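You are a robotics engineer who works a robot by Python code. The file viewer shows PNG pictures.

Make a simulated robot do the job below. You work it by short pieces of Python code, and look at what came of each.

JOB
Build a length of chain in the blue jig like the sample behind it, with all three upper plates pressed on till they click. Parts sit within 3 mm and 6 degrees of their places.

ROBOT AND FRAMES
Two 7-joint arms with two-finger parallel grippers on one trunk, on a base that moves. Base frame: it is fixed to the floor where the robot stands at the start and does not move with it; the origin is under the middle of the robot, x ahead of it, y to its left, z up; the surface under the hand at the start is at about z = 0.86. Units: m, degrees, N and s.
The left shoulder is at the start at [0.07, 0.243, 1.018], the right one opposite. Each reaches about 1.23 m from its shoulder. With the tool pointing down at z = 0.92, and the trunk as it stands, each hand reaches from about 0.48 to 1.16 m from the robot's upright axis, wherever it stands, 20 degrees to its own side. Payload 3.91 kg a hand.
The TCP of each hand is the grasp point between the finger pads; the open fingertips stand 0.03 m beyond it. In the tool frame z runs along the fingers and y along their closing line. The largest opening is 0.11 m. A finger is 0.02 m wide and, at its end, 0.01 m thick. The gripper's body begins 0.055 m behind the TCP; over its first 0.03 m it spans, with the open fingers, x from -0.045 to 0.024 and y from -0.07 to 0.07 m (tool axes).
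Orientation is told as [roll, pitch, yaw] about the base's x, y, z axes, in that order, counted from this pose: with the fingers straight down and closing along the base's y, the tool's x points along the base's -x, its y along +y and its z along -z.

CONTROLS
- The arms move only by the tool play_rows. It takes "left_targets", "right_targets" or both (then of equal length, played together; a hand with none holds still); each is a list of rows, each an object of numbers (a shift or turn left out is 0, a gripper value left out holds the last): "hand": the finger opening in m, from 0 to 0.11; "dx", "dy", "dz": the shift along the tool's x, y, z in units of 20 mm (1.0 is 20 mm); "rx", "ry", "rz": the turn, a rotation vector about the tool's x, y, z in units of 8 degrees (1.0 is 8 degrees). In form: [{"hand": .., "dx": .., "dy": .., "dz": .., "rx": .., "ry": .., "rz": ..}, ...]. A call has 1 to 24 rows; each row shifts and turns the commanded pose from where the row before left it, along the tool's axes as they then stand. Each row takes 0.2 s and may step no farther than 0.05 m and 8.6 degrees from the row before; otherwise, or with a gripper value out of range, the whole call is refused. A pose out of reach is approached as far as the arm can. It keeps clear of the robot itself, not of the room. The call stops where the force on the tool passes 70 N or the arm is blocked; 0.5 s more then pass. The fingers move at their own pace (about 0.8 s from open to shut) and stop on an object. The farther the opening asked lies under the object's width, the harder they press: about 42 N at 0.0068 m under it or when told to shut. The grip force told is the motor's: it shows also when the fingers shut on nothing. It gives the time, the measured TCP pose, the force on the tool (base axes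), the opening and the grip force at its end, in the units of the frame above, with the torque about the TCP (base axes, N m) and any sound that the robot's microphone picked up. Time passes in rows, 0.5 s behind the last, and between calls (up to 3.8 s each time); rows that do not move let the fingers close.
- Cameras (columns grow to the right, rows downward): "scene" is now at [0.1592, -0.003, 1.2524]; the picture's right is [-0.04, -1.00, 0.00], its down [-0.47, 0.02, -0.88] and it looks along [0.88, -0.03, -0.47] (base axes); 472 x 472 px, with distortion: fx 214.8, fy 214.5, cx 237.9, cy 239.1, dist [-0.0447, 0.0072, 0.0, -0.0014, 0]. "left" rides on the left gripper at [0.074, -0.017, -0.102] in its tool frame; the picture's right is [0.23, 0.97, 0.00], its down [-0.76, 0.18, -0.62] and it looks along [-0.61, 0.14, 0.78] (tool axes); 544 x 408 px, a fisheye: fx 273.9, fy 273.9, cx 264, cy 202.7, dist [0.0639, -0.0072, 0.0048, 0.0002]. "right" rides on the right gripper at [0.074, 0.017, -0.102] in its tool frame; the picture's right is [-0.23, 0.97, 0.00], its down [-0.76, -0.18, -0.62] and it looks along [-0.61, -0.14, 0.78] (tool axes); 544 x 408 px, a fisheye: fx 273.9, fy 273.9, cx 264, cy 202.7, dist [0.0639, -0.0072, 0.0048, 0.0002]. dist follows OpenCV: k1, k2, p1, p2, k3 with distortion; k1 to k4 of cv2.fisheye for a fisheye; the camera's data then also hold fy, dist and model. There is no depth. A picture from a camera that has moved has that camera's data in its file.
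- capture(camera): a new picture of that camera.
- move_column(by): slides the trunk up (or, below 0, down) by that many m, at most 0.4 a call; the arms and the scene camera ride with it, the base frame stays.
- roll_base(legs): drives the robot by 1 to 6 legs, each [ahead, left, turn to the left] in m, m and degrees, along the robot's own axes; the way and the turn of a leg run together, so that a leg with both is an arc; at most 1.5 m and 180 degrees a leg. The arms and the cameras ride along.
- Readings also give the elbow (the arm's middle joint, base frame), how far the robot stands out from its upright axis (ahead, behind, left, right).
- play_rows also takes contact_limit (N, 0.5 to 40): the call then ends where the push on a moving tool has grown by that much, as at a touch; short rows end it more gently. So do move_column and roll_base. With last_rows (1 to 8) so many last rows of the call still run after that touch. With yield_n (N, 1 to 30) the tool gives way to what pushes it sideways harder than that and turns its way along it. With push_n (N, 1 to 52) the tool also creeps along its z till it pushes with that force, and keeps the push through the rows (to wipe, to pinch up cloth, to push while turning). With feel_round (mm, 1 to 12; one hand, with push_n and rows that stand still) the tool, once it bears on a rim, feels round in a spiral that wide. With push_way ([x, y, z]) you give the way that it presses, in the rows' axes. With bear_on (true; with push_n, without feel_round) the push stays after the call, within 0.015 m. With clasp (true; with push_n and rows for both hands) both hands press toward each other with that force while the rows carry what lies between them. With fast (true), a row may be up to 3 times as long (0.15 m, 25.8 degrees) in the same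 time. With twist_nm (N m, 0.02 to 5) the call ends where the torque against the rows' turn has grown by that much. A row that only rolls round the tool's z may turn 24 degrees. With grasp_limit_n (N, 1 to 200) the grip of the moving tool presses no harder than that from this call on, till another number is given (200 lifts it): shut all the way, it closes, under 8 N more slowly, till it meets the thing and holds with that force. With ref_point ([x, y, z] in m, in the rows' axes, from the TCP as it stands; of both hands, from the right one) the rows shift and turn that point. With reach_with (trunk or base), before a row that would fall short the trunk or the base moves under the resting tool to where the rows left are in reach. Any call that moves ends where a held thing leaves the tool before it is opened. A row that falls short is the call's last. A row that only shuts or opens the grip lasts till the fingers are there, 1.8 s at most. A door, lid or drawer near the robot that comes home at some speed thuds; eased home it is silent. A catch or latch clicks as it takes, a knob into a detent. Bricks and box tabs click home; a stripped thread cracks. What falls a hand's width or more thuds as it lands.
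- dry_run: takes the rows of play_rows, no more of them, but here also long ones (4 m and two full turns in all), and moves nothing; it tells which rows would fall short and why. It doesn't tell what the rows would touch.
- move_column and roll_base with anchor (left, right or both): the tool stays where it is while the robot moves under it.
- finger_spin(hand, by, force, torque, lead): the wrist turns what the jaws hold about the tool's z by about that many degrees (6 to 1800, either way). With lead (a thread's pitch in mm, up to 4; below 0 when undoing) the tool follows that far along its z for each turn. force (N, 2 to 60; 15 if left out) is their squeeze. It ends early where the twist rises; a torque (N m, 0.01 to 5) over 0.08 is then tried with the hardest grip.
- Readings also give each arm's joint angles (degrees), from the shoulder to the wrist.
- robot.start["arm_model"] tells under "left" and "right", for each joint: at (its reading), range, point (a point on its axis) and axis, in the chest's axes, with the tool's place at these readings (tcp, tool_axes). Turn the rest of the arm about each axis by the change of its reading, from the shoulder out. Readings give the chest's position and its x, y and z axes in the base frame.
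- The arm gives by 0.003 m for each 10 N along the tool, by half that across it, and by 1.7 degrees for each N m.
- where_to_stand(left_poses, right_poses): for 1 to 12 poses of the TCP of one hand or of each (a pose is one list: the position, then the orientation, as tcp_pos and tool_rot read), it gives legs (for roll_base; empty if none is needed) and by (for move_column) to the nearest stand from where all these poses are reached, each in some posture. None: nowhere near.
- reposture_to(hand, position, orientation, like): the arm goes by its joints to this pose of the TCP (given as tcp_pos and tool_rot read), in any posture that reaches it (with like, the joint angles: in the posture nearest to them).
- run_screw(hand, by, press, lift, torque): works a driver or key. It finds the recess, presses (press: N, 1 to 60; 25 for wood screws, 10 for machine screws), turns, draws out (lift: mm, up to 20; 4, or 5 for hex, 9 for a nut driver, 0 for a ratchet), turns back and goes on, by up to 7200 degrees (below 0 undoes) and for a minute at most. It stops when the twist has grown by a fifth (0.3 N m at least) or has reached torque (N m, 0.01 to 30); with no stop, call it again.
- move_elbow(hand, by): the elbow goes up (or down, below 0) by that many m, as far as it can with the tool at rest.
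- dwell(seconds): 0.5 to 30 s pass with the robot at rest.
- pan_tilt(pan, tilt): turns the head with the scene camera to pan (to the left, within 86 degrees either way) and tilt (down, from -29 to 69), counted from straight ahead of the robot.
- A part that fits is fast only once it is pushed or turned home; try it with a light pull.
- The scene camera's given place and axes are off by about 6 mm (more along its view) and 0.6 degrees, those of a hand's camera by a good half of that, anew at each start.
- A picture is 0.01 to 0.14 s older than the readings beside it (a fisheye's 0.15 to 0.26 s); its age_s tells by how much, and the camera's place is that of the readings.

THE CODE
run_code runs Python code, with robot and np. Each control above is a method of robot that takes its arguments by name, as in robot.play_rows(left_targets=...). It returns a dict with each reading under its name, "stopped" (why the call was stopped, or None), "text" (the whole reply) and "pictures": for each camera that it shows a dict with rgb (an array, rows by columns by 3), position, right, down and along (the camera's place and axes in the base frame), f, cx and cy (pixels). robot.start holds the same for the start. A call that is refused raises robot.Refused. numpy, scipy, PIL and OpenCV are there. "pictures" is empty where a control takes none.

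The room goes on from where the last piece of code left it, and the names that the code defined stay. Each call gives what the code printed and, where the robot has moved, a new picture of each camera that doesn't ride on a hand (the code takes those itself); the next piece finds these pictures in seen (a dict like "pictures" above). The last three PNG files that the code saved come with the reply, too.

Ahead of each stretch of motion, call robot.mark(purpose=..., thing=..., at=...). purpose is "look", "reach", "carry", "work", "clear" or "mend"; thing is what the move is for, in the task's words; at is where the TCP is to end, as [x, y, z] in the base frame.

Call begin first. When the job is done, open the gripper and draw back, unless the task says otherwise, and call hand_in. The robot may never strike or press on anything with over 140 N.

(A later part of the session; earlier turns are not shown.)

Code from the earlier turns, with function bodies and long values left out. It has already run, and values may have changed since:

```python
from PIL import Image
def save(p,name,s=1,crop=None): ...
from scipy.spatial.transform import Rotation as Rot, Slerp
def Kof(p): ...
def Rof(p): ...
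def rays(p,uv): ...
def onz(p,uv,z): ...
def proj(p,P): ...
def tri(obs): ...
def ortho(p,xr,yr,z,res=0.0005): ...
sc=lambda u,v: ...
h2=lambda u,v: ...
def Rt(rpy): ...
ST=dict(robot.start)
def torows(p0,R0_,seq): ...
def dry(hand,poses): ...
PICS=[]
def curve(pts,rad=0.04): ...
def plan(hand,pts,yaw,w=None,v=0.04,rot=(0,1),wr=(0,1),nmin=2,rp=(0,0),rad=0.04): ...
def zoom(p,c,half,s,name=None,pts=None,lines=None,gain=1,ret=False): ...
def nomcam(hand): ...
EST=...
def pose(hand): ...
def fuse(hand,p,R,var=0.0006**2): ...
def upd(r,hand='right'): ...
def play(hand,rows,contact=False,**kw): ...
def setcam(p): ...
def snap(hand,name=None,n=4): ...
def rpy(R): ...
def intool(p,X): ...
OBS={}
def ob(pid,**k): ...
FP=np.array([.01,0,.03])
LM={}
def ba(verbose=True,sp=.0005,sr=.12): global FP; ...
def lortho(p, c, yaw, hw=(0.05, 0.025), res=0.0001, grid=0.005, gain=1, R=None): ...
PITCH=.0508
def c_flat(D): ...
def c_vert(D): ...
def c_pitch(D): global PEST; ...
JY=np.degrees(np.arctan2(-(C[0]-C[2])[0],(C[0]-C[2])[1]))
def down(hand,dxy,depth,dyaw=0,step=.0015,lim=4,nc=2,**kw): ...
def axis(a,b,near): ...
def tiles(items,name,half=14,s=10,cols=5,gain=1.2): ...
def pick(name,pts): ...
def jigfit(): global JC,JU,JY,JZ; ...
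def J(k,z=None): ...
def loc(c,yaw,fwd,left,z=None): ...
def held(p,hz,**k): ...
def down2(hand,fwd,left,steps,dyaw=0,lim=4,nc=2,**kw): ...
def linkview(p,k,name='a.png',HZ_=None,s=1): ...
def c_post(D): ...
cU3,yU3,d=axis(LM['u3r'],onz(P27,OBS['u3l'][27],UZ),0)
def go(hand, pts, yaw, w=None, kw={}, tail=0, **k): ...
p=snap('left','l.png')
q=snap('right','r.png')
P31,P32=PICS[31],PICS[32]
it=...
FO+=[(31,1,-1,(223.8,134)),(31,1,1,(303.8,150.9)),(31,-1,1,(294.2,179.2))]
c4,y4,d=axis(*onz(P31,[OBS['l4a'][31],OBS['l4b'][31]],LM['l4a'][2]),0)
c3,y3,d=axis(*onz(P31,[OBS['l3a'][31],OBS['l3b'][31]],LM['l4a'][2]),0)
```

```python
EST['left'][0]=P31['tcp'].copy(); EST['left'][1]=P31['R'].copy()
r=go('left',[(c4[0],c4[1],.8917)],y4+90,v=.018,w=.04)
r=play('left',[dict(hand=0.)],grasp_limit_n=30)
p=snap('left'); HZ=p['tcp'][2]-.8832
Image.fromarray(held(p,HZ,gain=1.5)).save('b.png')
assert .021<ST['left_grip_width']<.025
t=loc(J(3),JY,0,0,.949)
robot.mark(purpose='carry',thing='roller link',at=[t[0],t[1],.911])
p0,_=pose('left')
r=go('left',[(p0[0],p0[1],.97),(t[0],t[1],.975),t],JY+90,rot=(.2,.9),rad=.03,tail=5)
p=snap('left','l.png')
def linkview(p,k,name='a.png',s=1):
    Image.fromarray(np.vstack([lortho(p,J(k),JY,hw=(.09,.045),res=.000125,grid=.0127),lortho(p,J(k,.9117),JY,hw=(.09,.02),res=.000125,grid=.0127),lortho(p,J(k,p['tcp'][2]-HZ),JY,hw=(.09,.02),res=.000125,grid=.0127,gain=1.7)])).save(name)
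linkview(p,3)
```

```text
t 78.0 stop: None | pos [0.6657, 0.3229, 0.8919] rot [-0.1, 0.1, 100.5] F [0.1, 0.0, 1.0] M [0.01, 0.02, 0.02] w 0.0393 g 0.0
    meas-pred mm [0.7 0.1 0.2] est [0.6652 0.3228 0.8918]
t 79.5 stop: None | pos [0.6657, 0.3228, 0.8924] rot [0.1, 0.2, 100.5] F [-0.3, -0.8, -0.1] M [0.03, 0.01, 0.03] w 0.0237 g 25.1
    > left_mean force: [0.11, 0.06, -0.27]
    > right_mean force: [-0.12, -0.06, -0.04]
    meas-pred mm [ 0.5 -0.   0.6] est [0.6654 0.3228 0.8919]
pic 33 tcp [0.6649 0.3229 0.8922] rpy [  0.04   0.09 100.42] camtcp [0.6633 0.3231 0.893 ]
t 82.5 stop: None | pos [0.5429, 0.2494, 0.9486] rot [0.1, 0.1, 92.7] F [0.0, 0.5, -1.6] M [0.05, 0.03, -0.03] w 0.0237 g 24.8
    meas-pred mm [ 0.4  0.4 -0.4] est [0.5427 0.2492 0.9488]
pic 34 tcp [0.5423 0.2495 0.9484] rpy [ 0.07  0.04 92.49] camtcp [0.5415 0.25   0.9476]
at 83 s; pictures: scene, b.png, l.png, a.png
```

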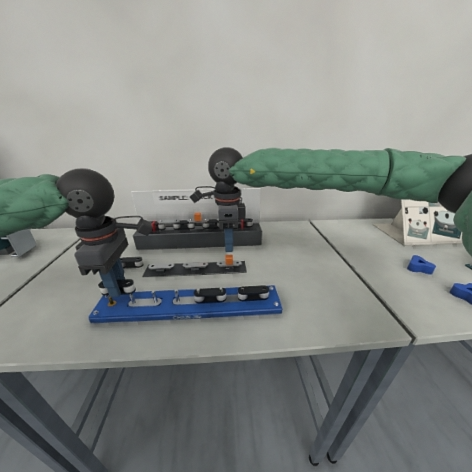

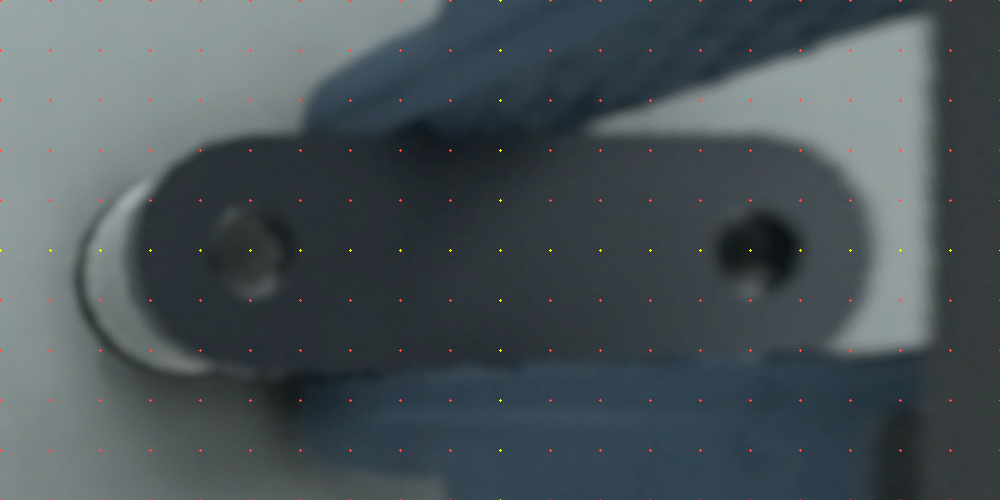

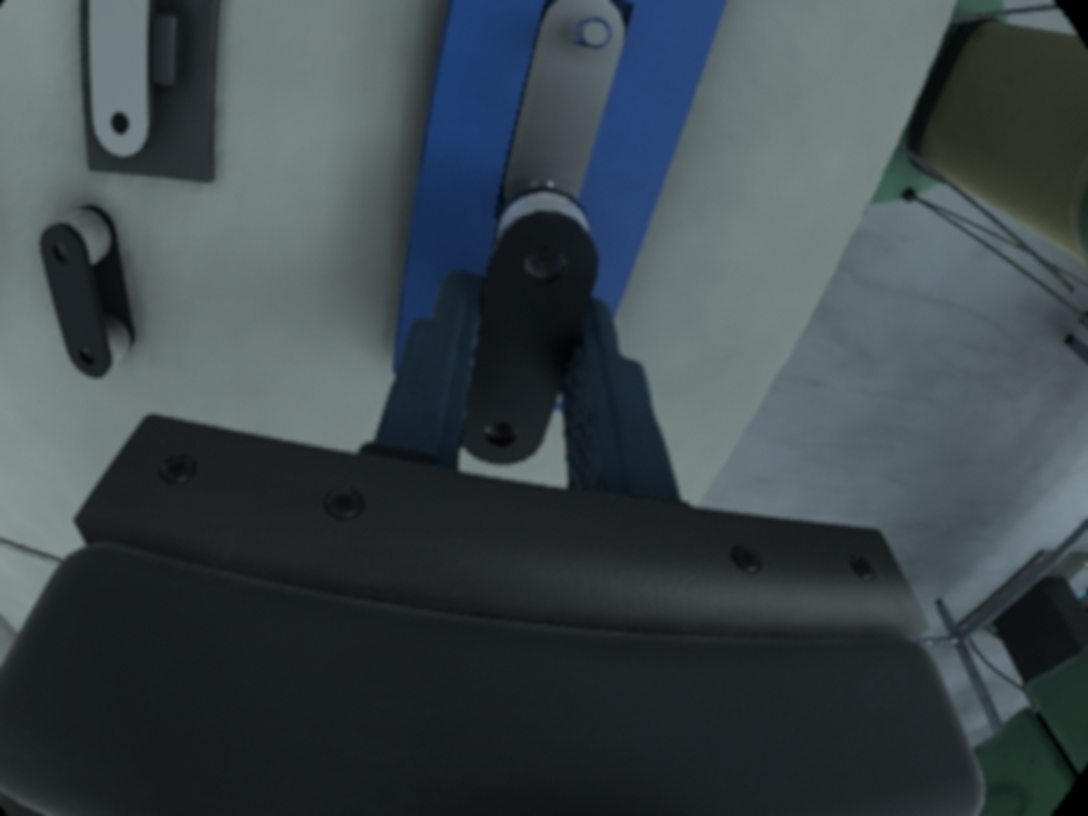

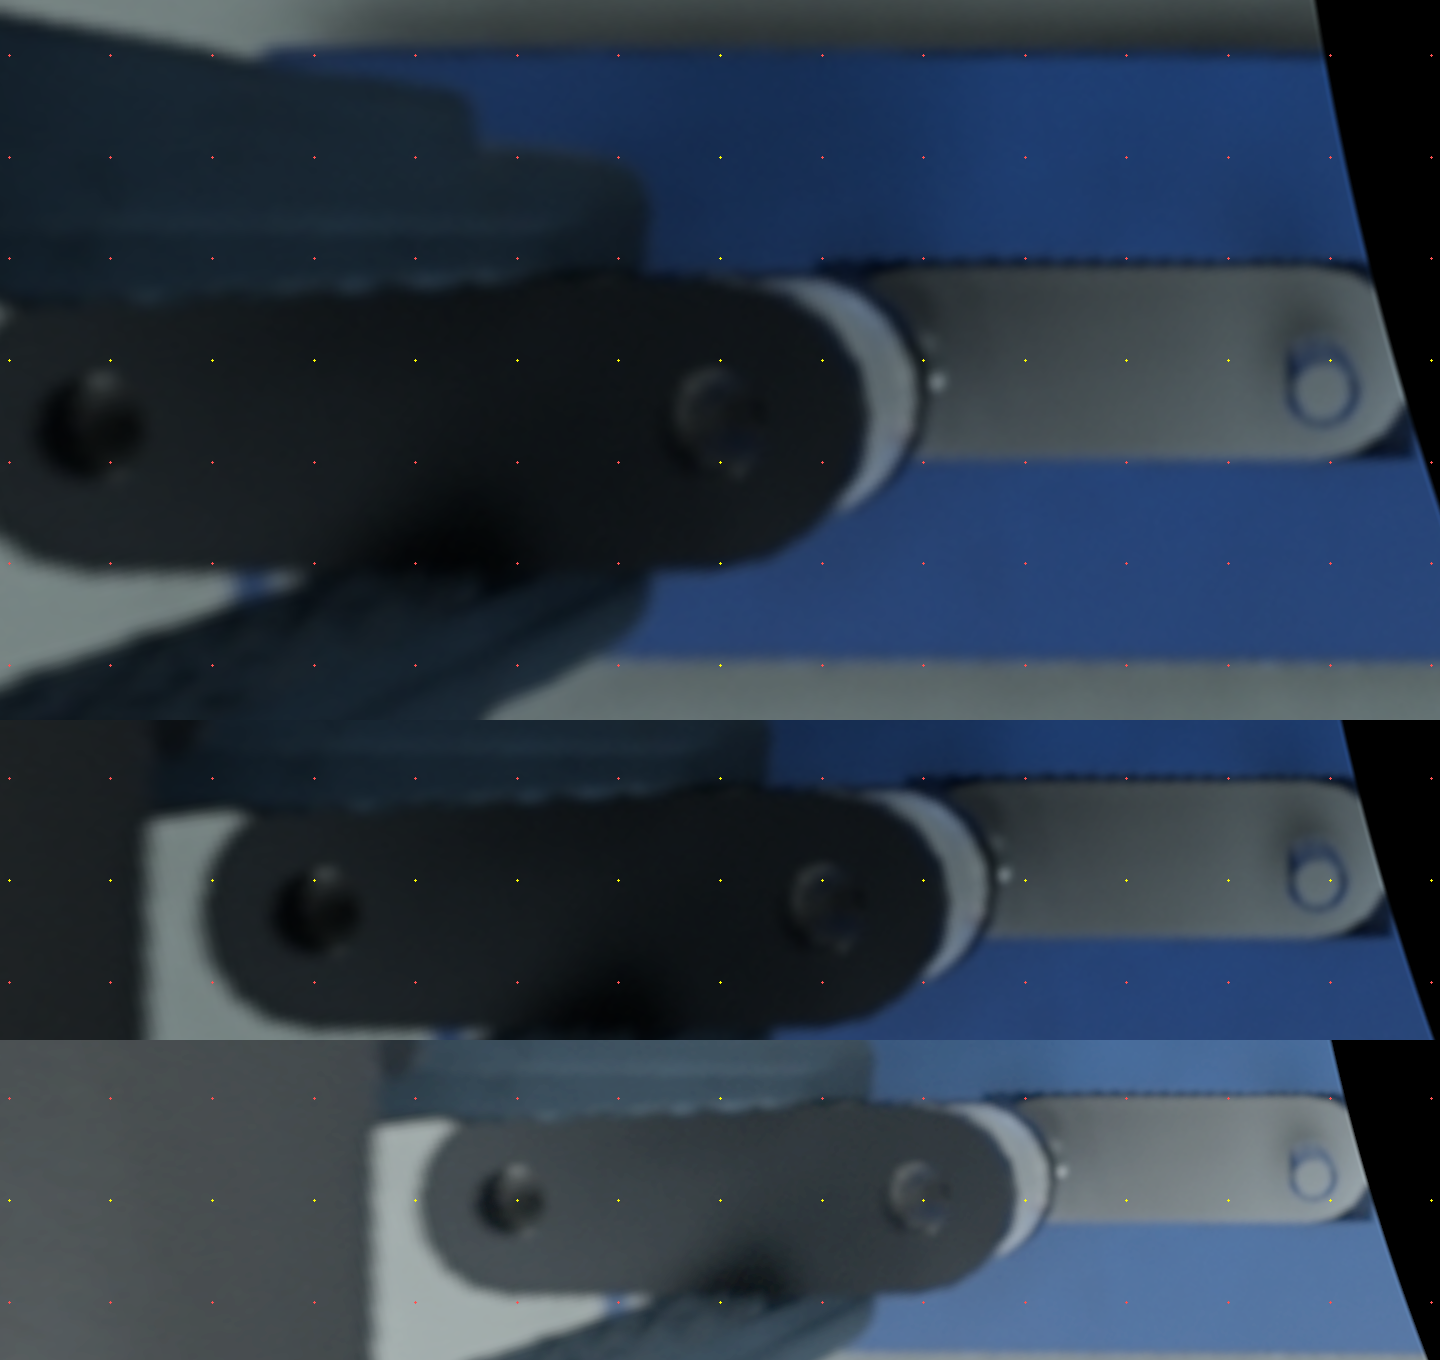

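```python
LSTEP=[.7,1,1.3,1.5,1.5,1.5,2,3,3,2,2,2,2,3,3,3,2,1.5,1.5,1.]
r=down2('left',-.2,.55,LSTEP,dyaw=-.6,lim=5)
p=snap('left','l.png'); linkview(p,3)
```

```text
t 87.3 stop: stopped in row 20 (left hand): the force on the tool changed by as much as was asked; the commanded pose now lies on the row's line, as far along as the tool got | pos [0.5428, 0.2495, 0.9124] rot [0.3, 0.2, 91.6] F [0.9, 0.6, -0.6] M [-0.02, 0.0, 0.02] w 0.0237 g 25.2
    > stopped in row 20 (left hand): the force on the tool changed by as much as was asked; the commanded pose now lies on the row's line, as far along as the tool got
    meas-pred mm [ 0.7 -0.5  2.5] est [0.5428 0.2495 0.9124]
pic 35 tcp [0.5424 0.2499 0.9128] rpy [ 0.23  0.17 91.59] camtcp [0.5421 0.2503 0.9132]
at 87 s; pictures: scene, l.png, a.png
```

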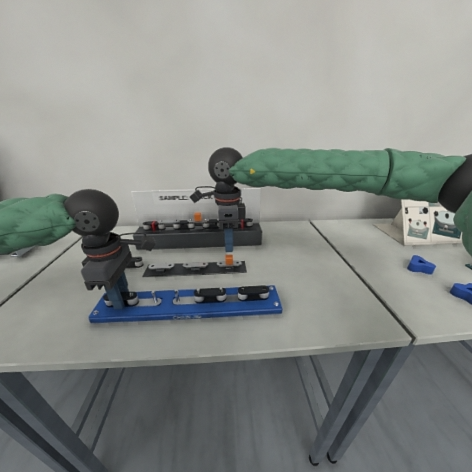

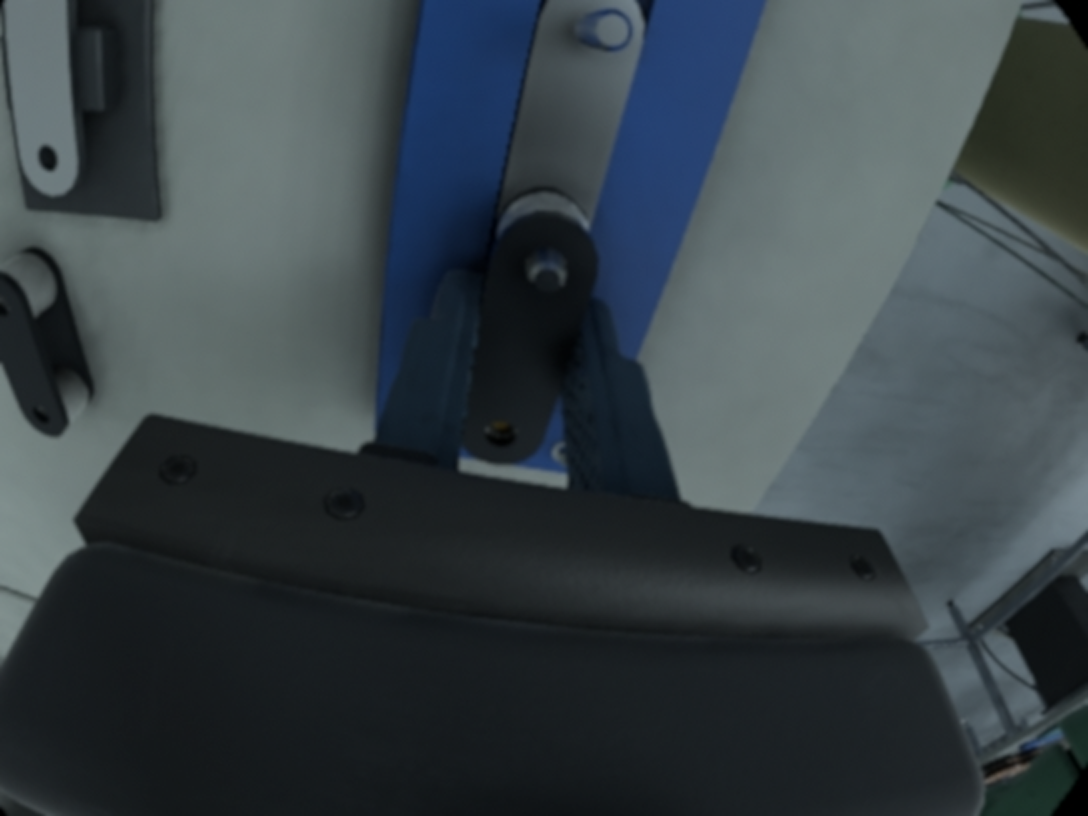

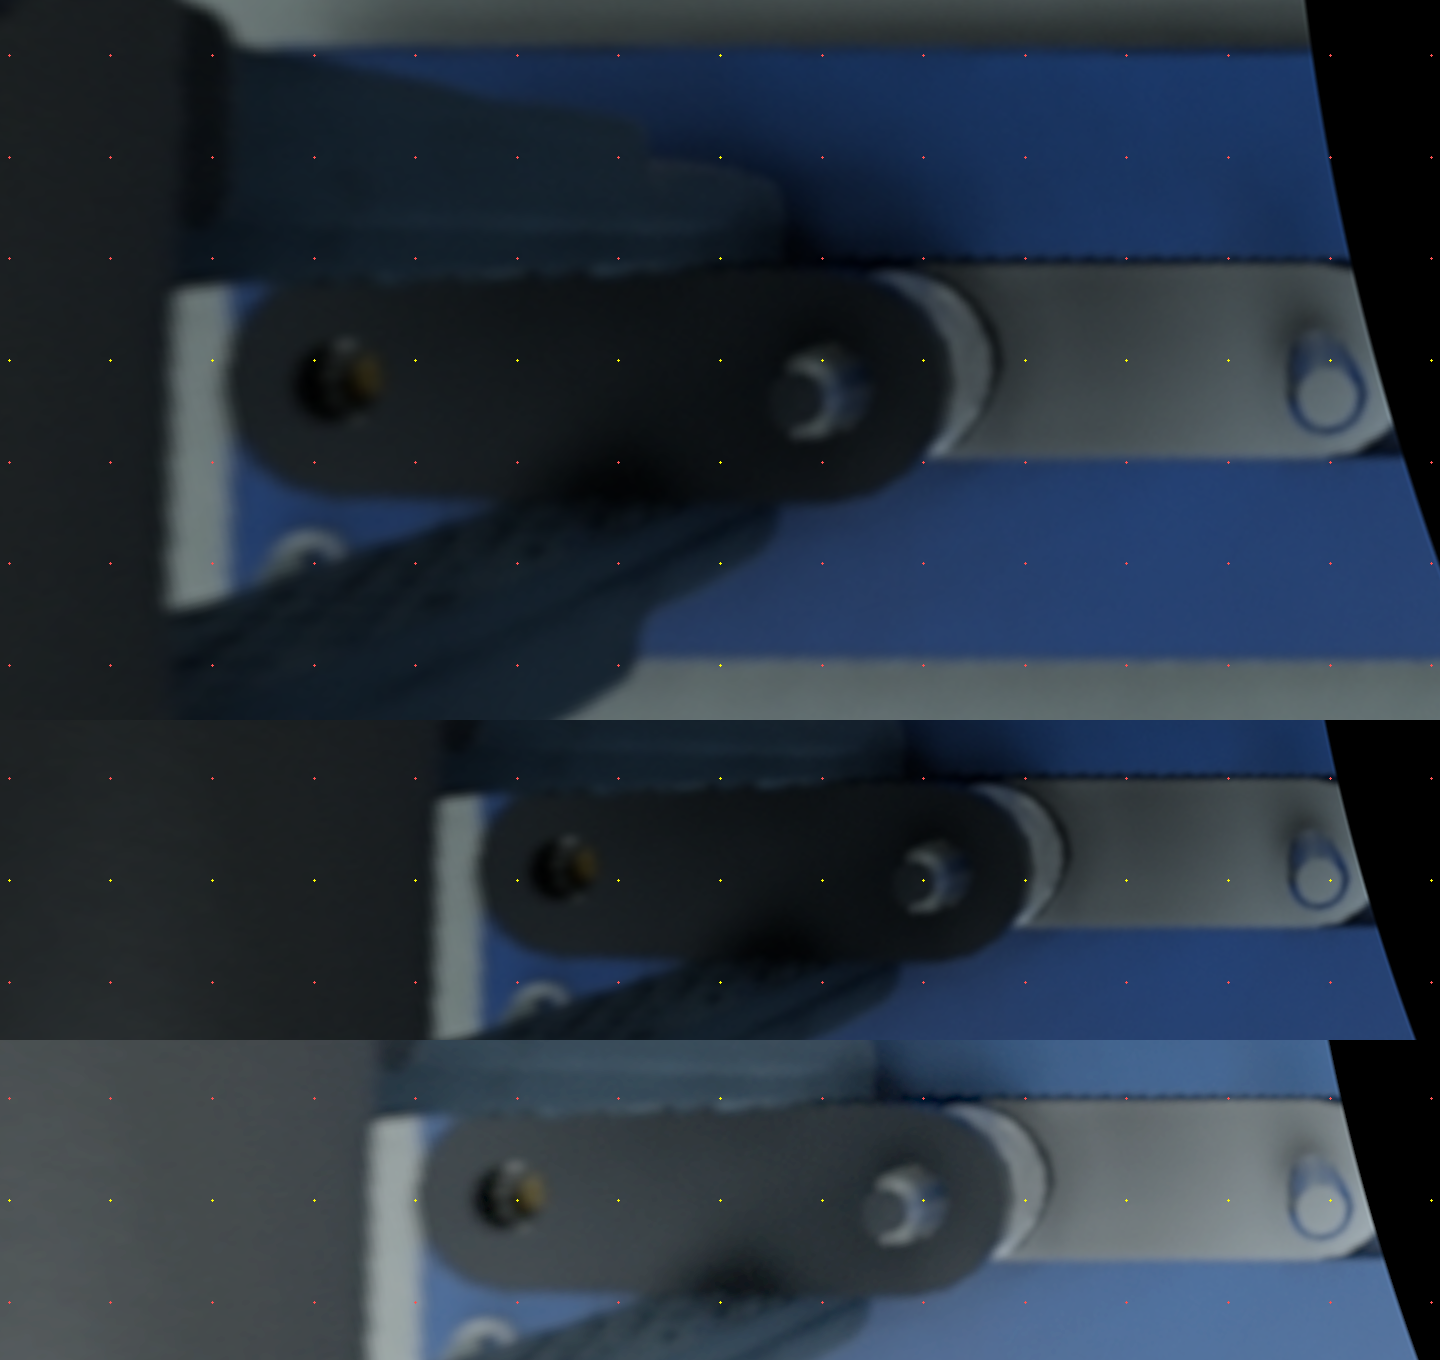

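```python
p0,_=pose('left')
robot.mark(purpose='clear',thing='roller link',at=[p0[0],p0[1],.96])
r=play('left',[dict(hand=.042)])
robot.mark(purpose='reach',thing='roller link',at=[c3[0],c3[1],.892])
r=go('left',[(p0[0],p0[1],.965),(c3[0],c3[1],.955),(c3[0],c3[1],.8917)],y3+90,rad=.025,tail=4)
p=snap('left','l.png')
Image.fromarray(held(p,p['tcp'][2]-.8832,gain=1.5)).save('b.png')
```

```text
t 87.8 stop: None | pos [0.5425, 0.2489, 0.9119] rot [0.3, 0.3, 91.6] F [0.2, -0.2, 0.3] M [0.01, 0.03, 0.0] w 0.0415 g 0.1
    > left_mean force: [0.06, -0.1, 0.13]
    > right_mean force: [0.1, -0.03, 0.11]
    meas-pred mm [ 0.1 -1.  -0.9] est [0.5425 0.2496 0.9125]
t 90.9 stop: None | pos [0.7223, 0.306, 0.8935] rot [-0.3, -0.1, 93.0] F [-0.3, -0.3, -0.1] M [0.0, 0.02, 0.02] w 0.0415 g 0.1
    meas-pred mm [ 0.  -0.1  1.8] est [0.7223 0.3061 0.8927]
pic 36 tcp [0.7222 0.3057 0.8927] rpy [-0.17 -0.07 92.91] camtcp [0.7219 0.3049 0.8927]
at 91 s; pictures: scene, l.png, b.png
```

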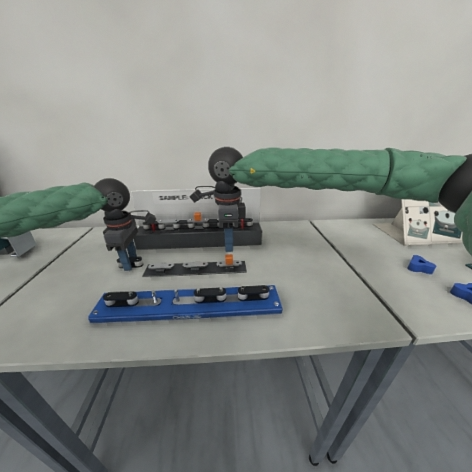

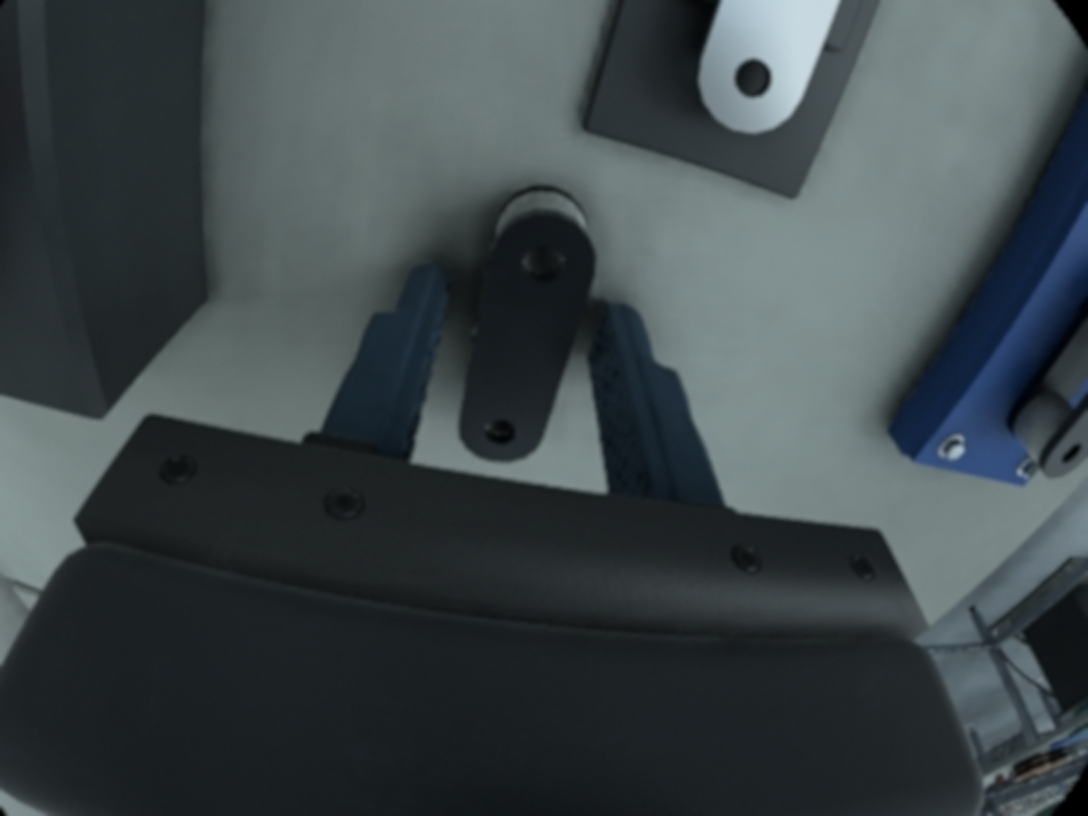

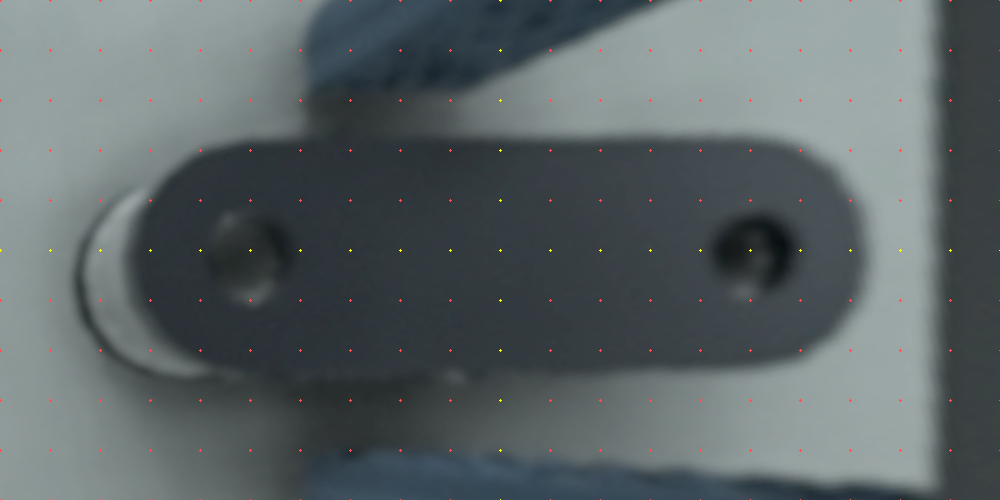

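```python
r=play('left',[dict(dz=.7/20,hand=.034),dict(hand=0.)])
p=snap('left'); HZ=p['tcp'][2]-.8832
Image.fromarray(held(p,HZ,gain=1.5)).save('b.png')
assert .021<ST['left_grip_width']<.025
t=loc(J(1),JY,0,0,.949)
robot.mark(purpose='carry',thing='roller link',at=[t[0],t[1],.912])
p0,_=pose('left')
r=go('left',[(p0[0],p0[1],.97),(t[0],t[1],.975),t],JY+90-.2,rot=(.2,.9),rad=.03,tail=5)
p=snap('left','l.png'); linkview(p,1)
```

```text
t 92.6 stop: None | pos [0.722, 0.3059, 0.8933] rot [-0.5, 0.0, 93.0] F [-0.4, -0.5, 0.6] M [0.02, 0.02, -0.01] w 0.0236 g 25.3
    meas-pred mm [-0.2  0.2  1.3] est [0.7221 0.3057 0.8924]
pic 37 tcp [0.722  0.3061 0.8922] rpy [-0.32 -0.03 92.93] camtcp [0.7218 0.3075 0.8916]
t 95.7 stop: None | pos [0.5467, 0.1466, 0.949] rot [0.1, -0.1, 92.1] F [-0.7, -0.3, -0.8] M [-0.01, -0.04, 0.04] w 0.0236 g 25.1
    meas-pred mm [ 0.2 -0.9 -0. ] est [0.5466 0.147  0.949 ]
pic 38 tcp [0.5463 0.1472 0.9488] rpy [ 0.12 -0.1  92.03] camtcp [0.5458 0.1475 0.9485]
at 96 s; pictures: scene, b.png, l.png, a.png
```

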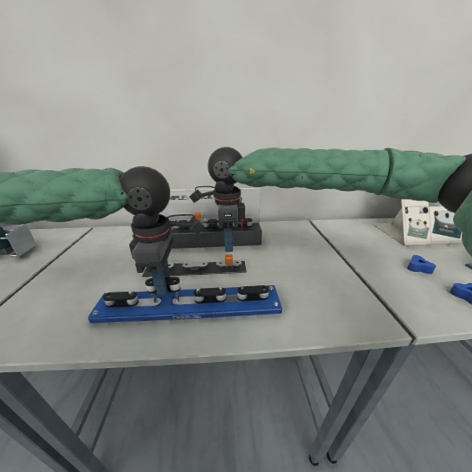

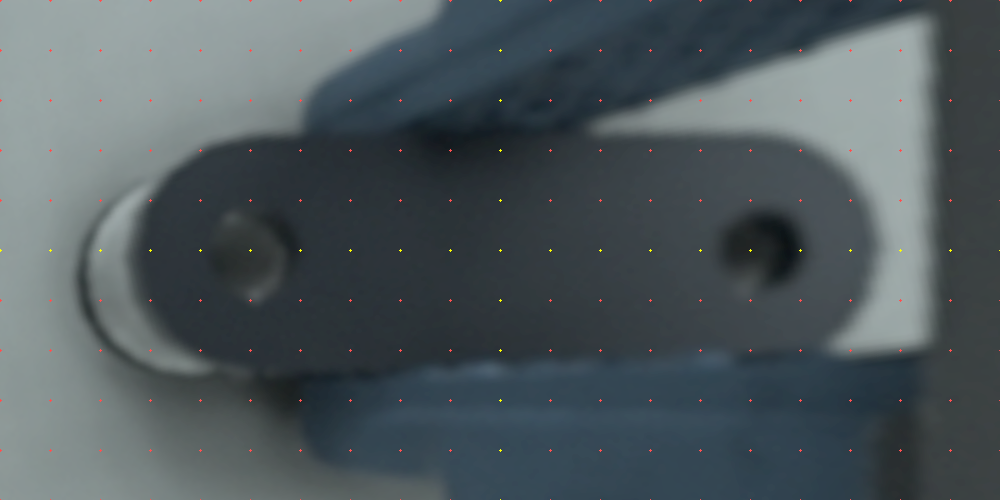

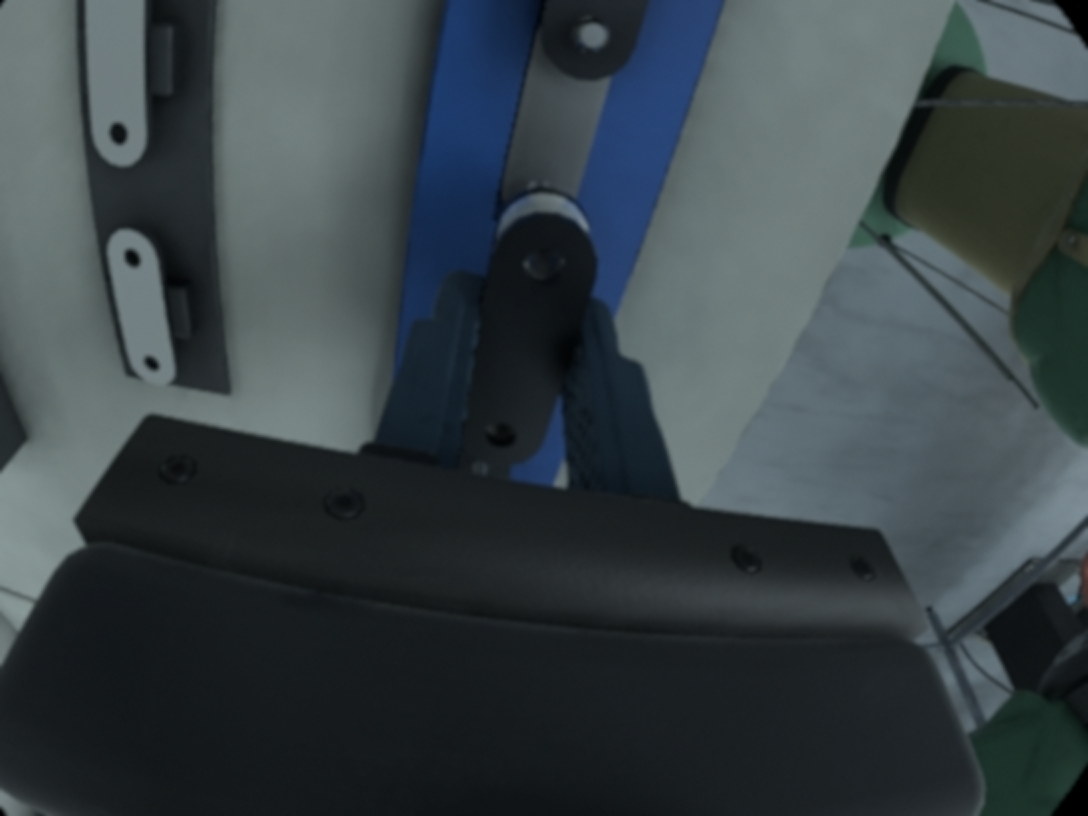

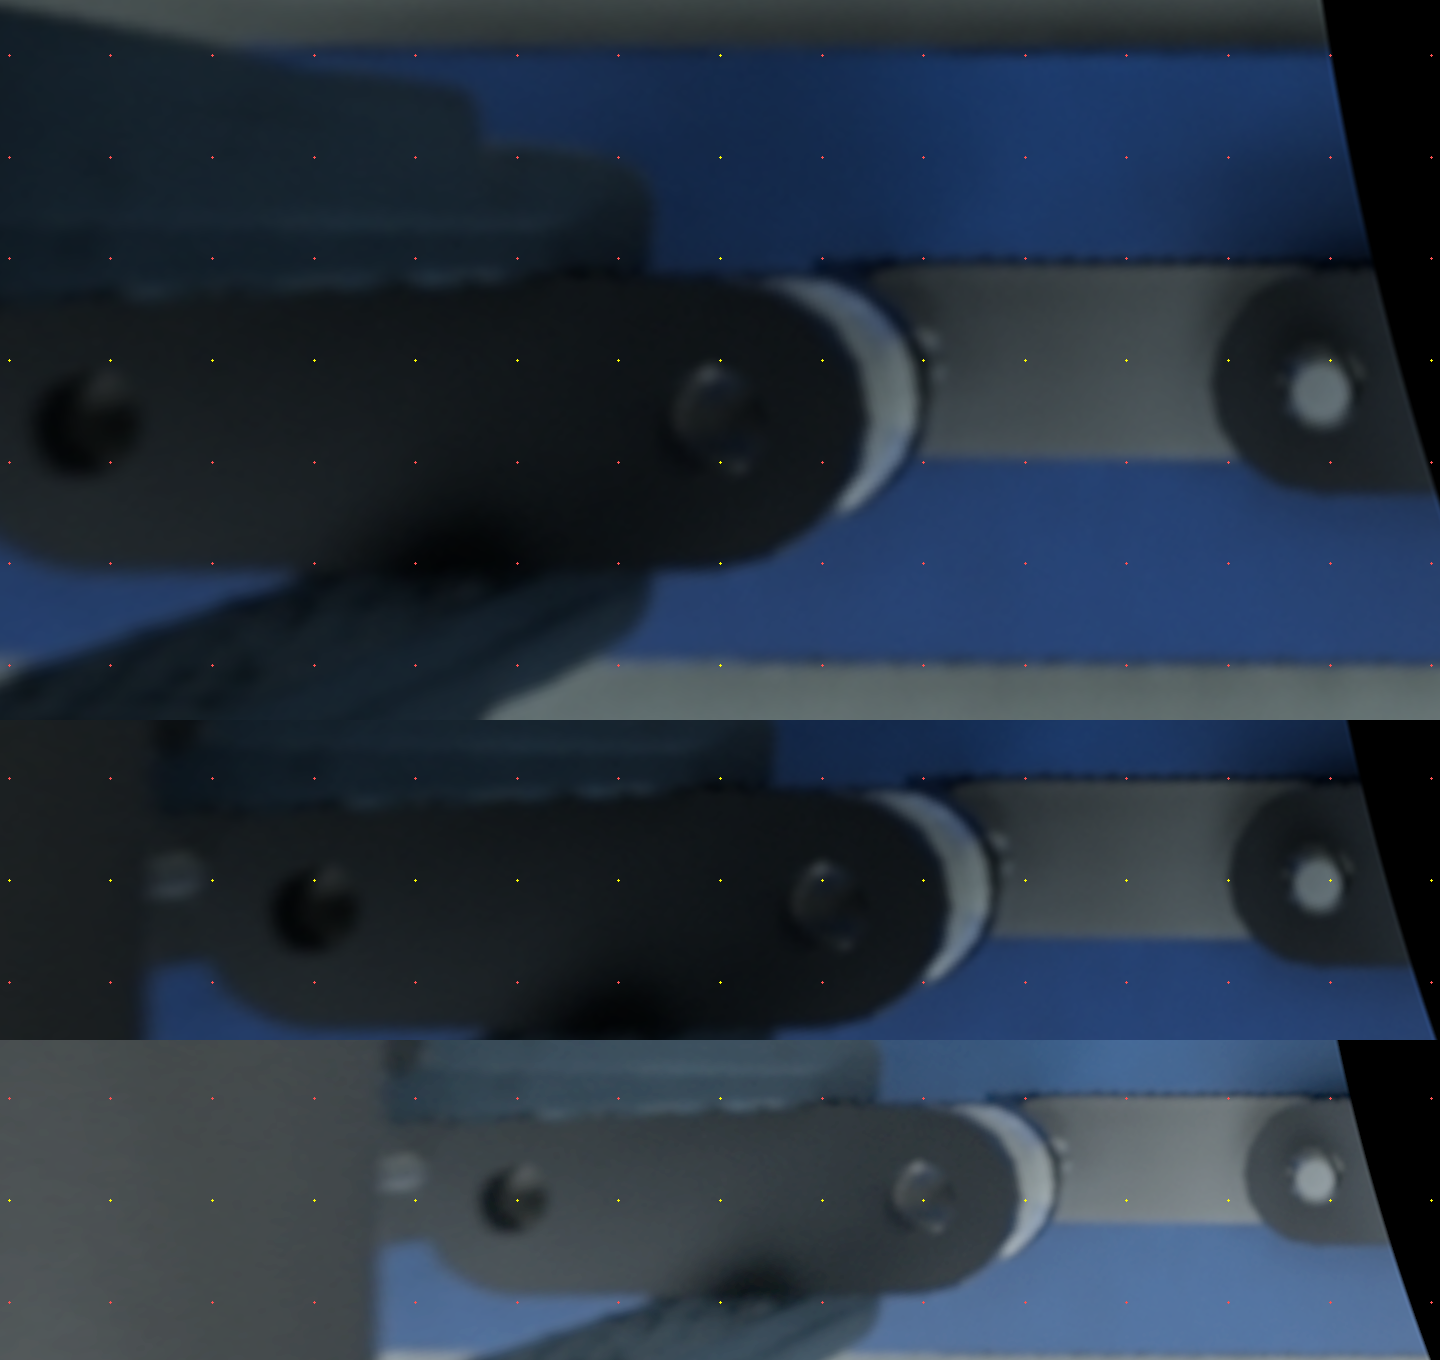

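```python
LSTEP=[.7,1,1.3,1.5,1.5,1.5,2,3,4,4,4,4,3.5,2.5,1.5,1.5,1.]
r=down2('left',-.3,1.2,LSTEP,dyaw=-.55,lim=5)
p=snap('left','l.png'); linkview(p,1)
```

```text
t 99.7 stop: stopped in row 17 (left hand): the force on the tool changed by as much as was asked; the commanded pose now lies on the row's line, as far along as the tool got | pos [0.5462, 0.1475, 0.9128] rot [0.3, -0.1, 91.5] F [-0.4, -0.3, -0.4] M [0.0, 0.03, -0.01] w 0.0236 g 25.1
    > stopped in row 17 (left hand): the force on the tool changed by as much as was asked; the commanded pose now lies on the row's line, as far along as the tool got
    meas-pred mm [ 0.2 -0.9  2.5] est [0.5462 0.1475 0.9128]
pic 39 tcp [0.5461 0.1482 0.9127] rpy [ 0.26 -0.13 91.48] camtcp [0.5459 0.1489 0.9126]
at 100 s; pictures: scene, l.png, a.png
```

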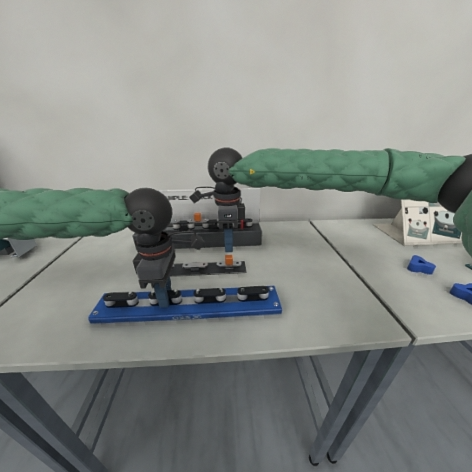

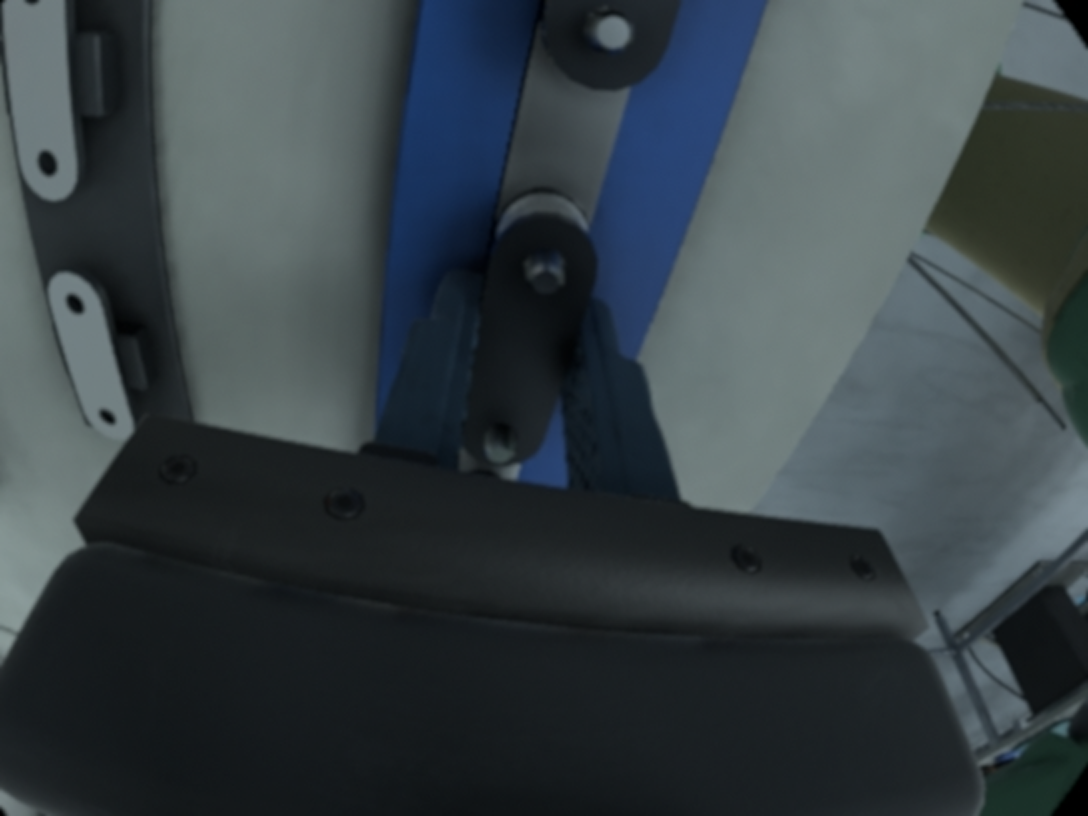

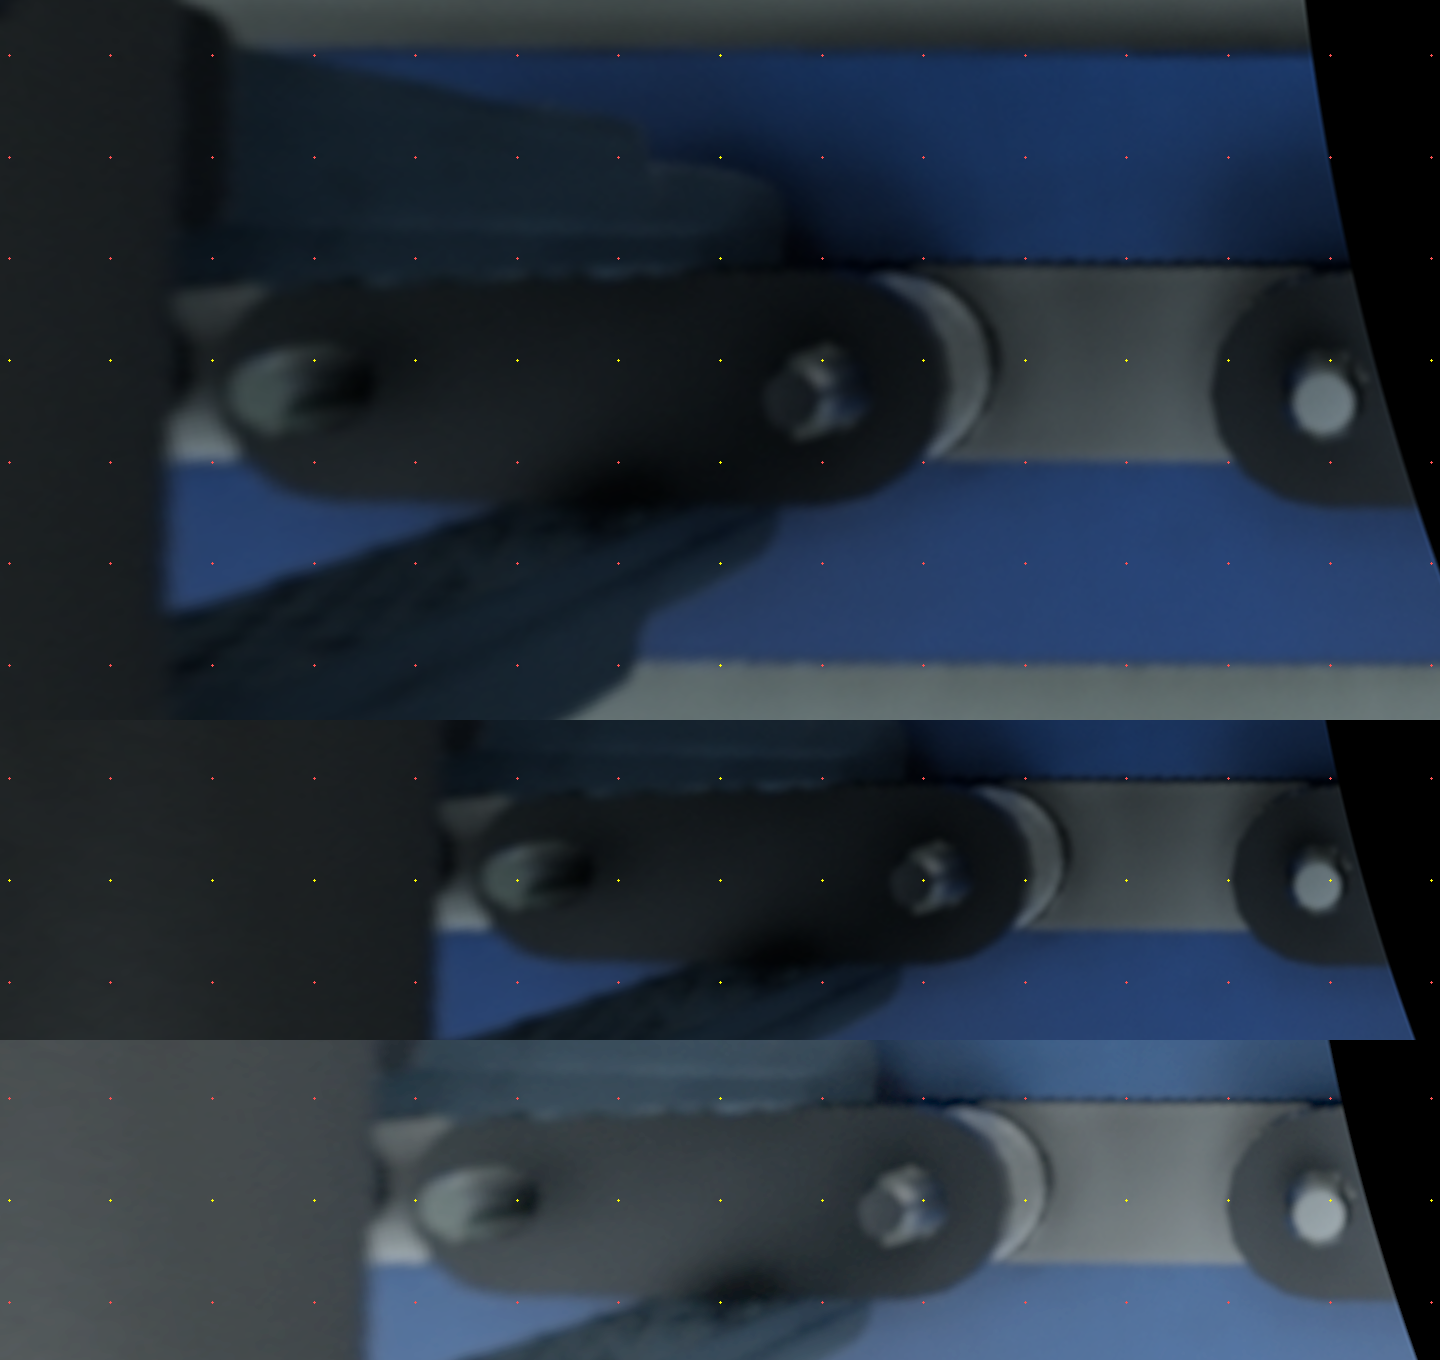

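```python
p0,_=pose('left')
robot.mark(purpose='clear',thing='roller link',at=[.60,.50,1.04])
r=play('left',[dict(hand=.042)])
r=go('left',[(p0[0],p0[1],.985),(.60,.50,1.04)],JY+89.3,rad=.03)
P23,P30,P38,P39,P36=PICS[23],PICS[30],PICS[38],PICS[39],PICS[36]
def side(p,c,yaw,hw=(.045,.018),res=.0001,gain=1.6):
    R=Rot.from_euler('z',yaw,degrees=True).as_matrix()@np.array([[0,0,-1],[0,1,0],[1,0,0.]])
    return lortho(p,c,0,hw=hw,res=res,R=R,gain=gain)
cU3,yU3,_=axis(LM['u3r'],LM['u3l'],0); cU2=LM['u2r']+JU*PITCH/2
Image.fromarray(np.vstack([side(P23,loc(cU3,yU3,-12,0),yU3),side(P30,loc(cU2,JY,-12,0),JY),side(P39,loc(cU2,JY,-12,0),JY)])).save('a.png')
it=[(P38,(59,66),'u2l'),(P38,(66,129),'u1r'),(P38,(75.5,181),'u1l'),(P38,(296,17),'t4'),(P36,(376,39),'u1l'),(P36,proj(P36,LM['jd'])[0],'jd'),(P36,(271,130),'l3a'),(P36,(250,215),'l3b')]
tiles(it,'b.png')
zoom(P32,(505,140),(40,70),8,'c.png',gain=1.3)
```

```text
t 100.2 stop: None | pos [0.5461, 0.1475, 0.9123] rot [0.3, 0.0, 91.5] F [-0.2, -0.6, 0.3] M [-0.02, 0.01, 0.0] w 0.0416 g 0.1
    > left_mean force: [0.15, -0.19, -0.23]
    > right_mean force: [0.06, 0.03, -0.27]
    meas-pred mm [ 0.  -0.7 -0.4] est [0.5461 0.148  0.9125]
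t 103.2 stop: None | pos [0.6001, 0.499, 1.0392] rot [0.0, 0.2, 91.5] F [0.6, 0.0, -0.5] M [0.03, 0.03, 0.01] w 0.0416 g 0.1
    meas-pred mm [ 0.1 -1.  -0.8] est [0.6001 0.4995 1.0396]
c.png origin 465 70 scale 8
at 103 s; pictures: scene, a.png, b.png, c.png
```

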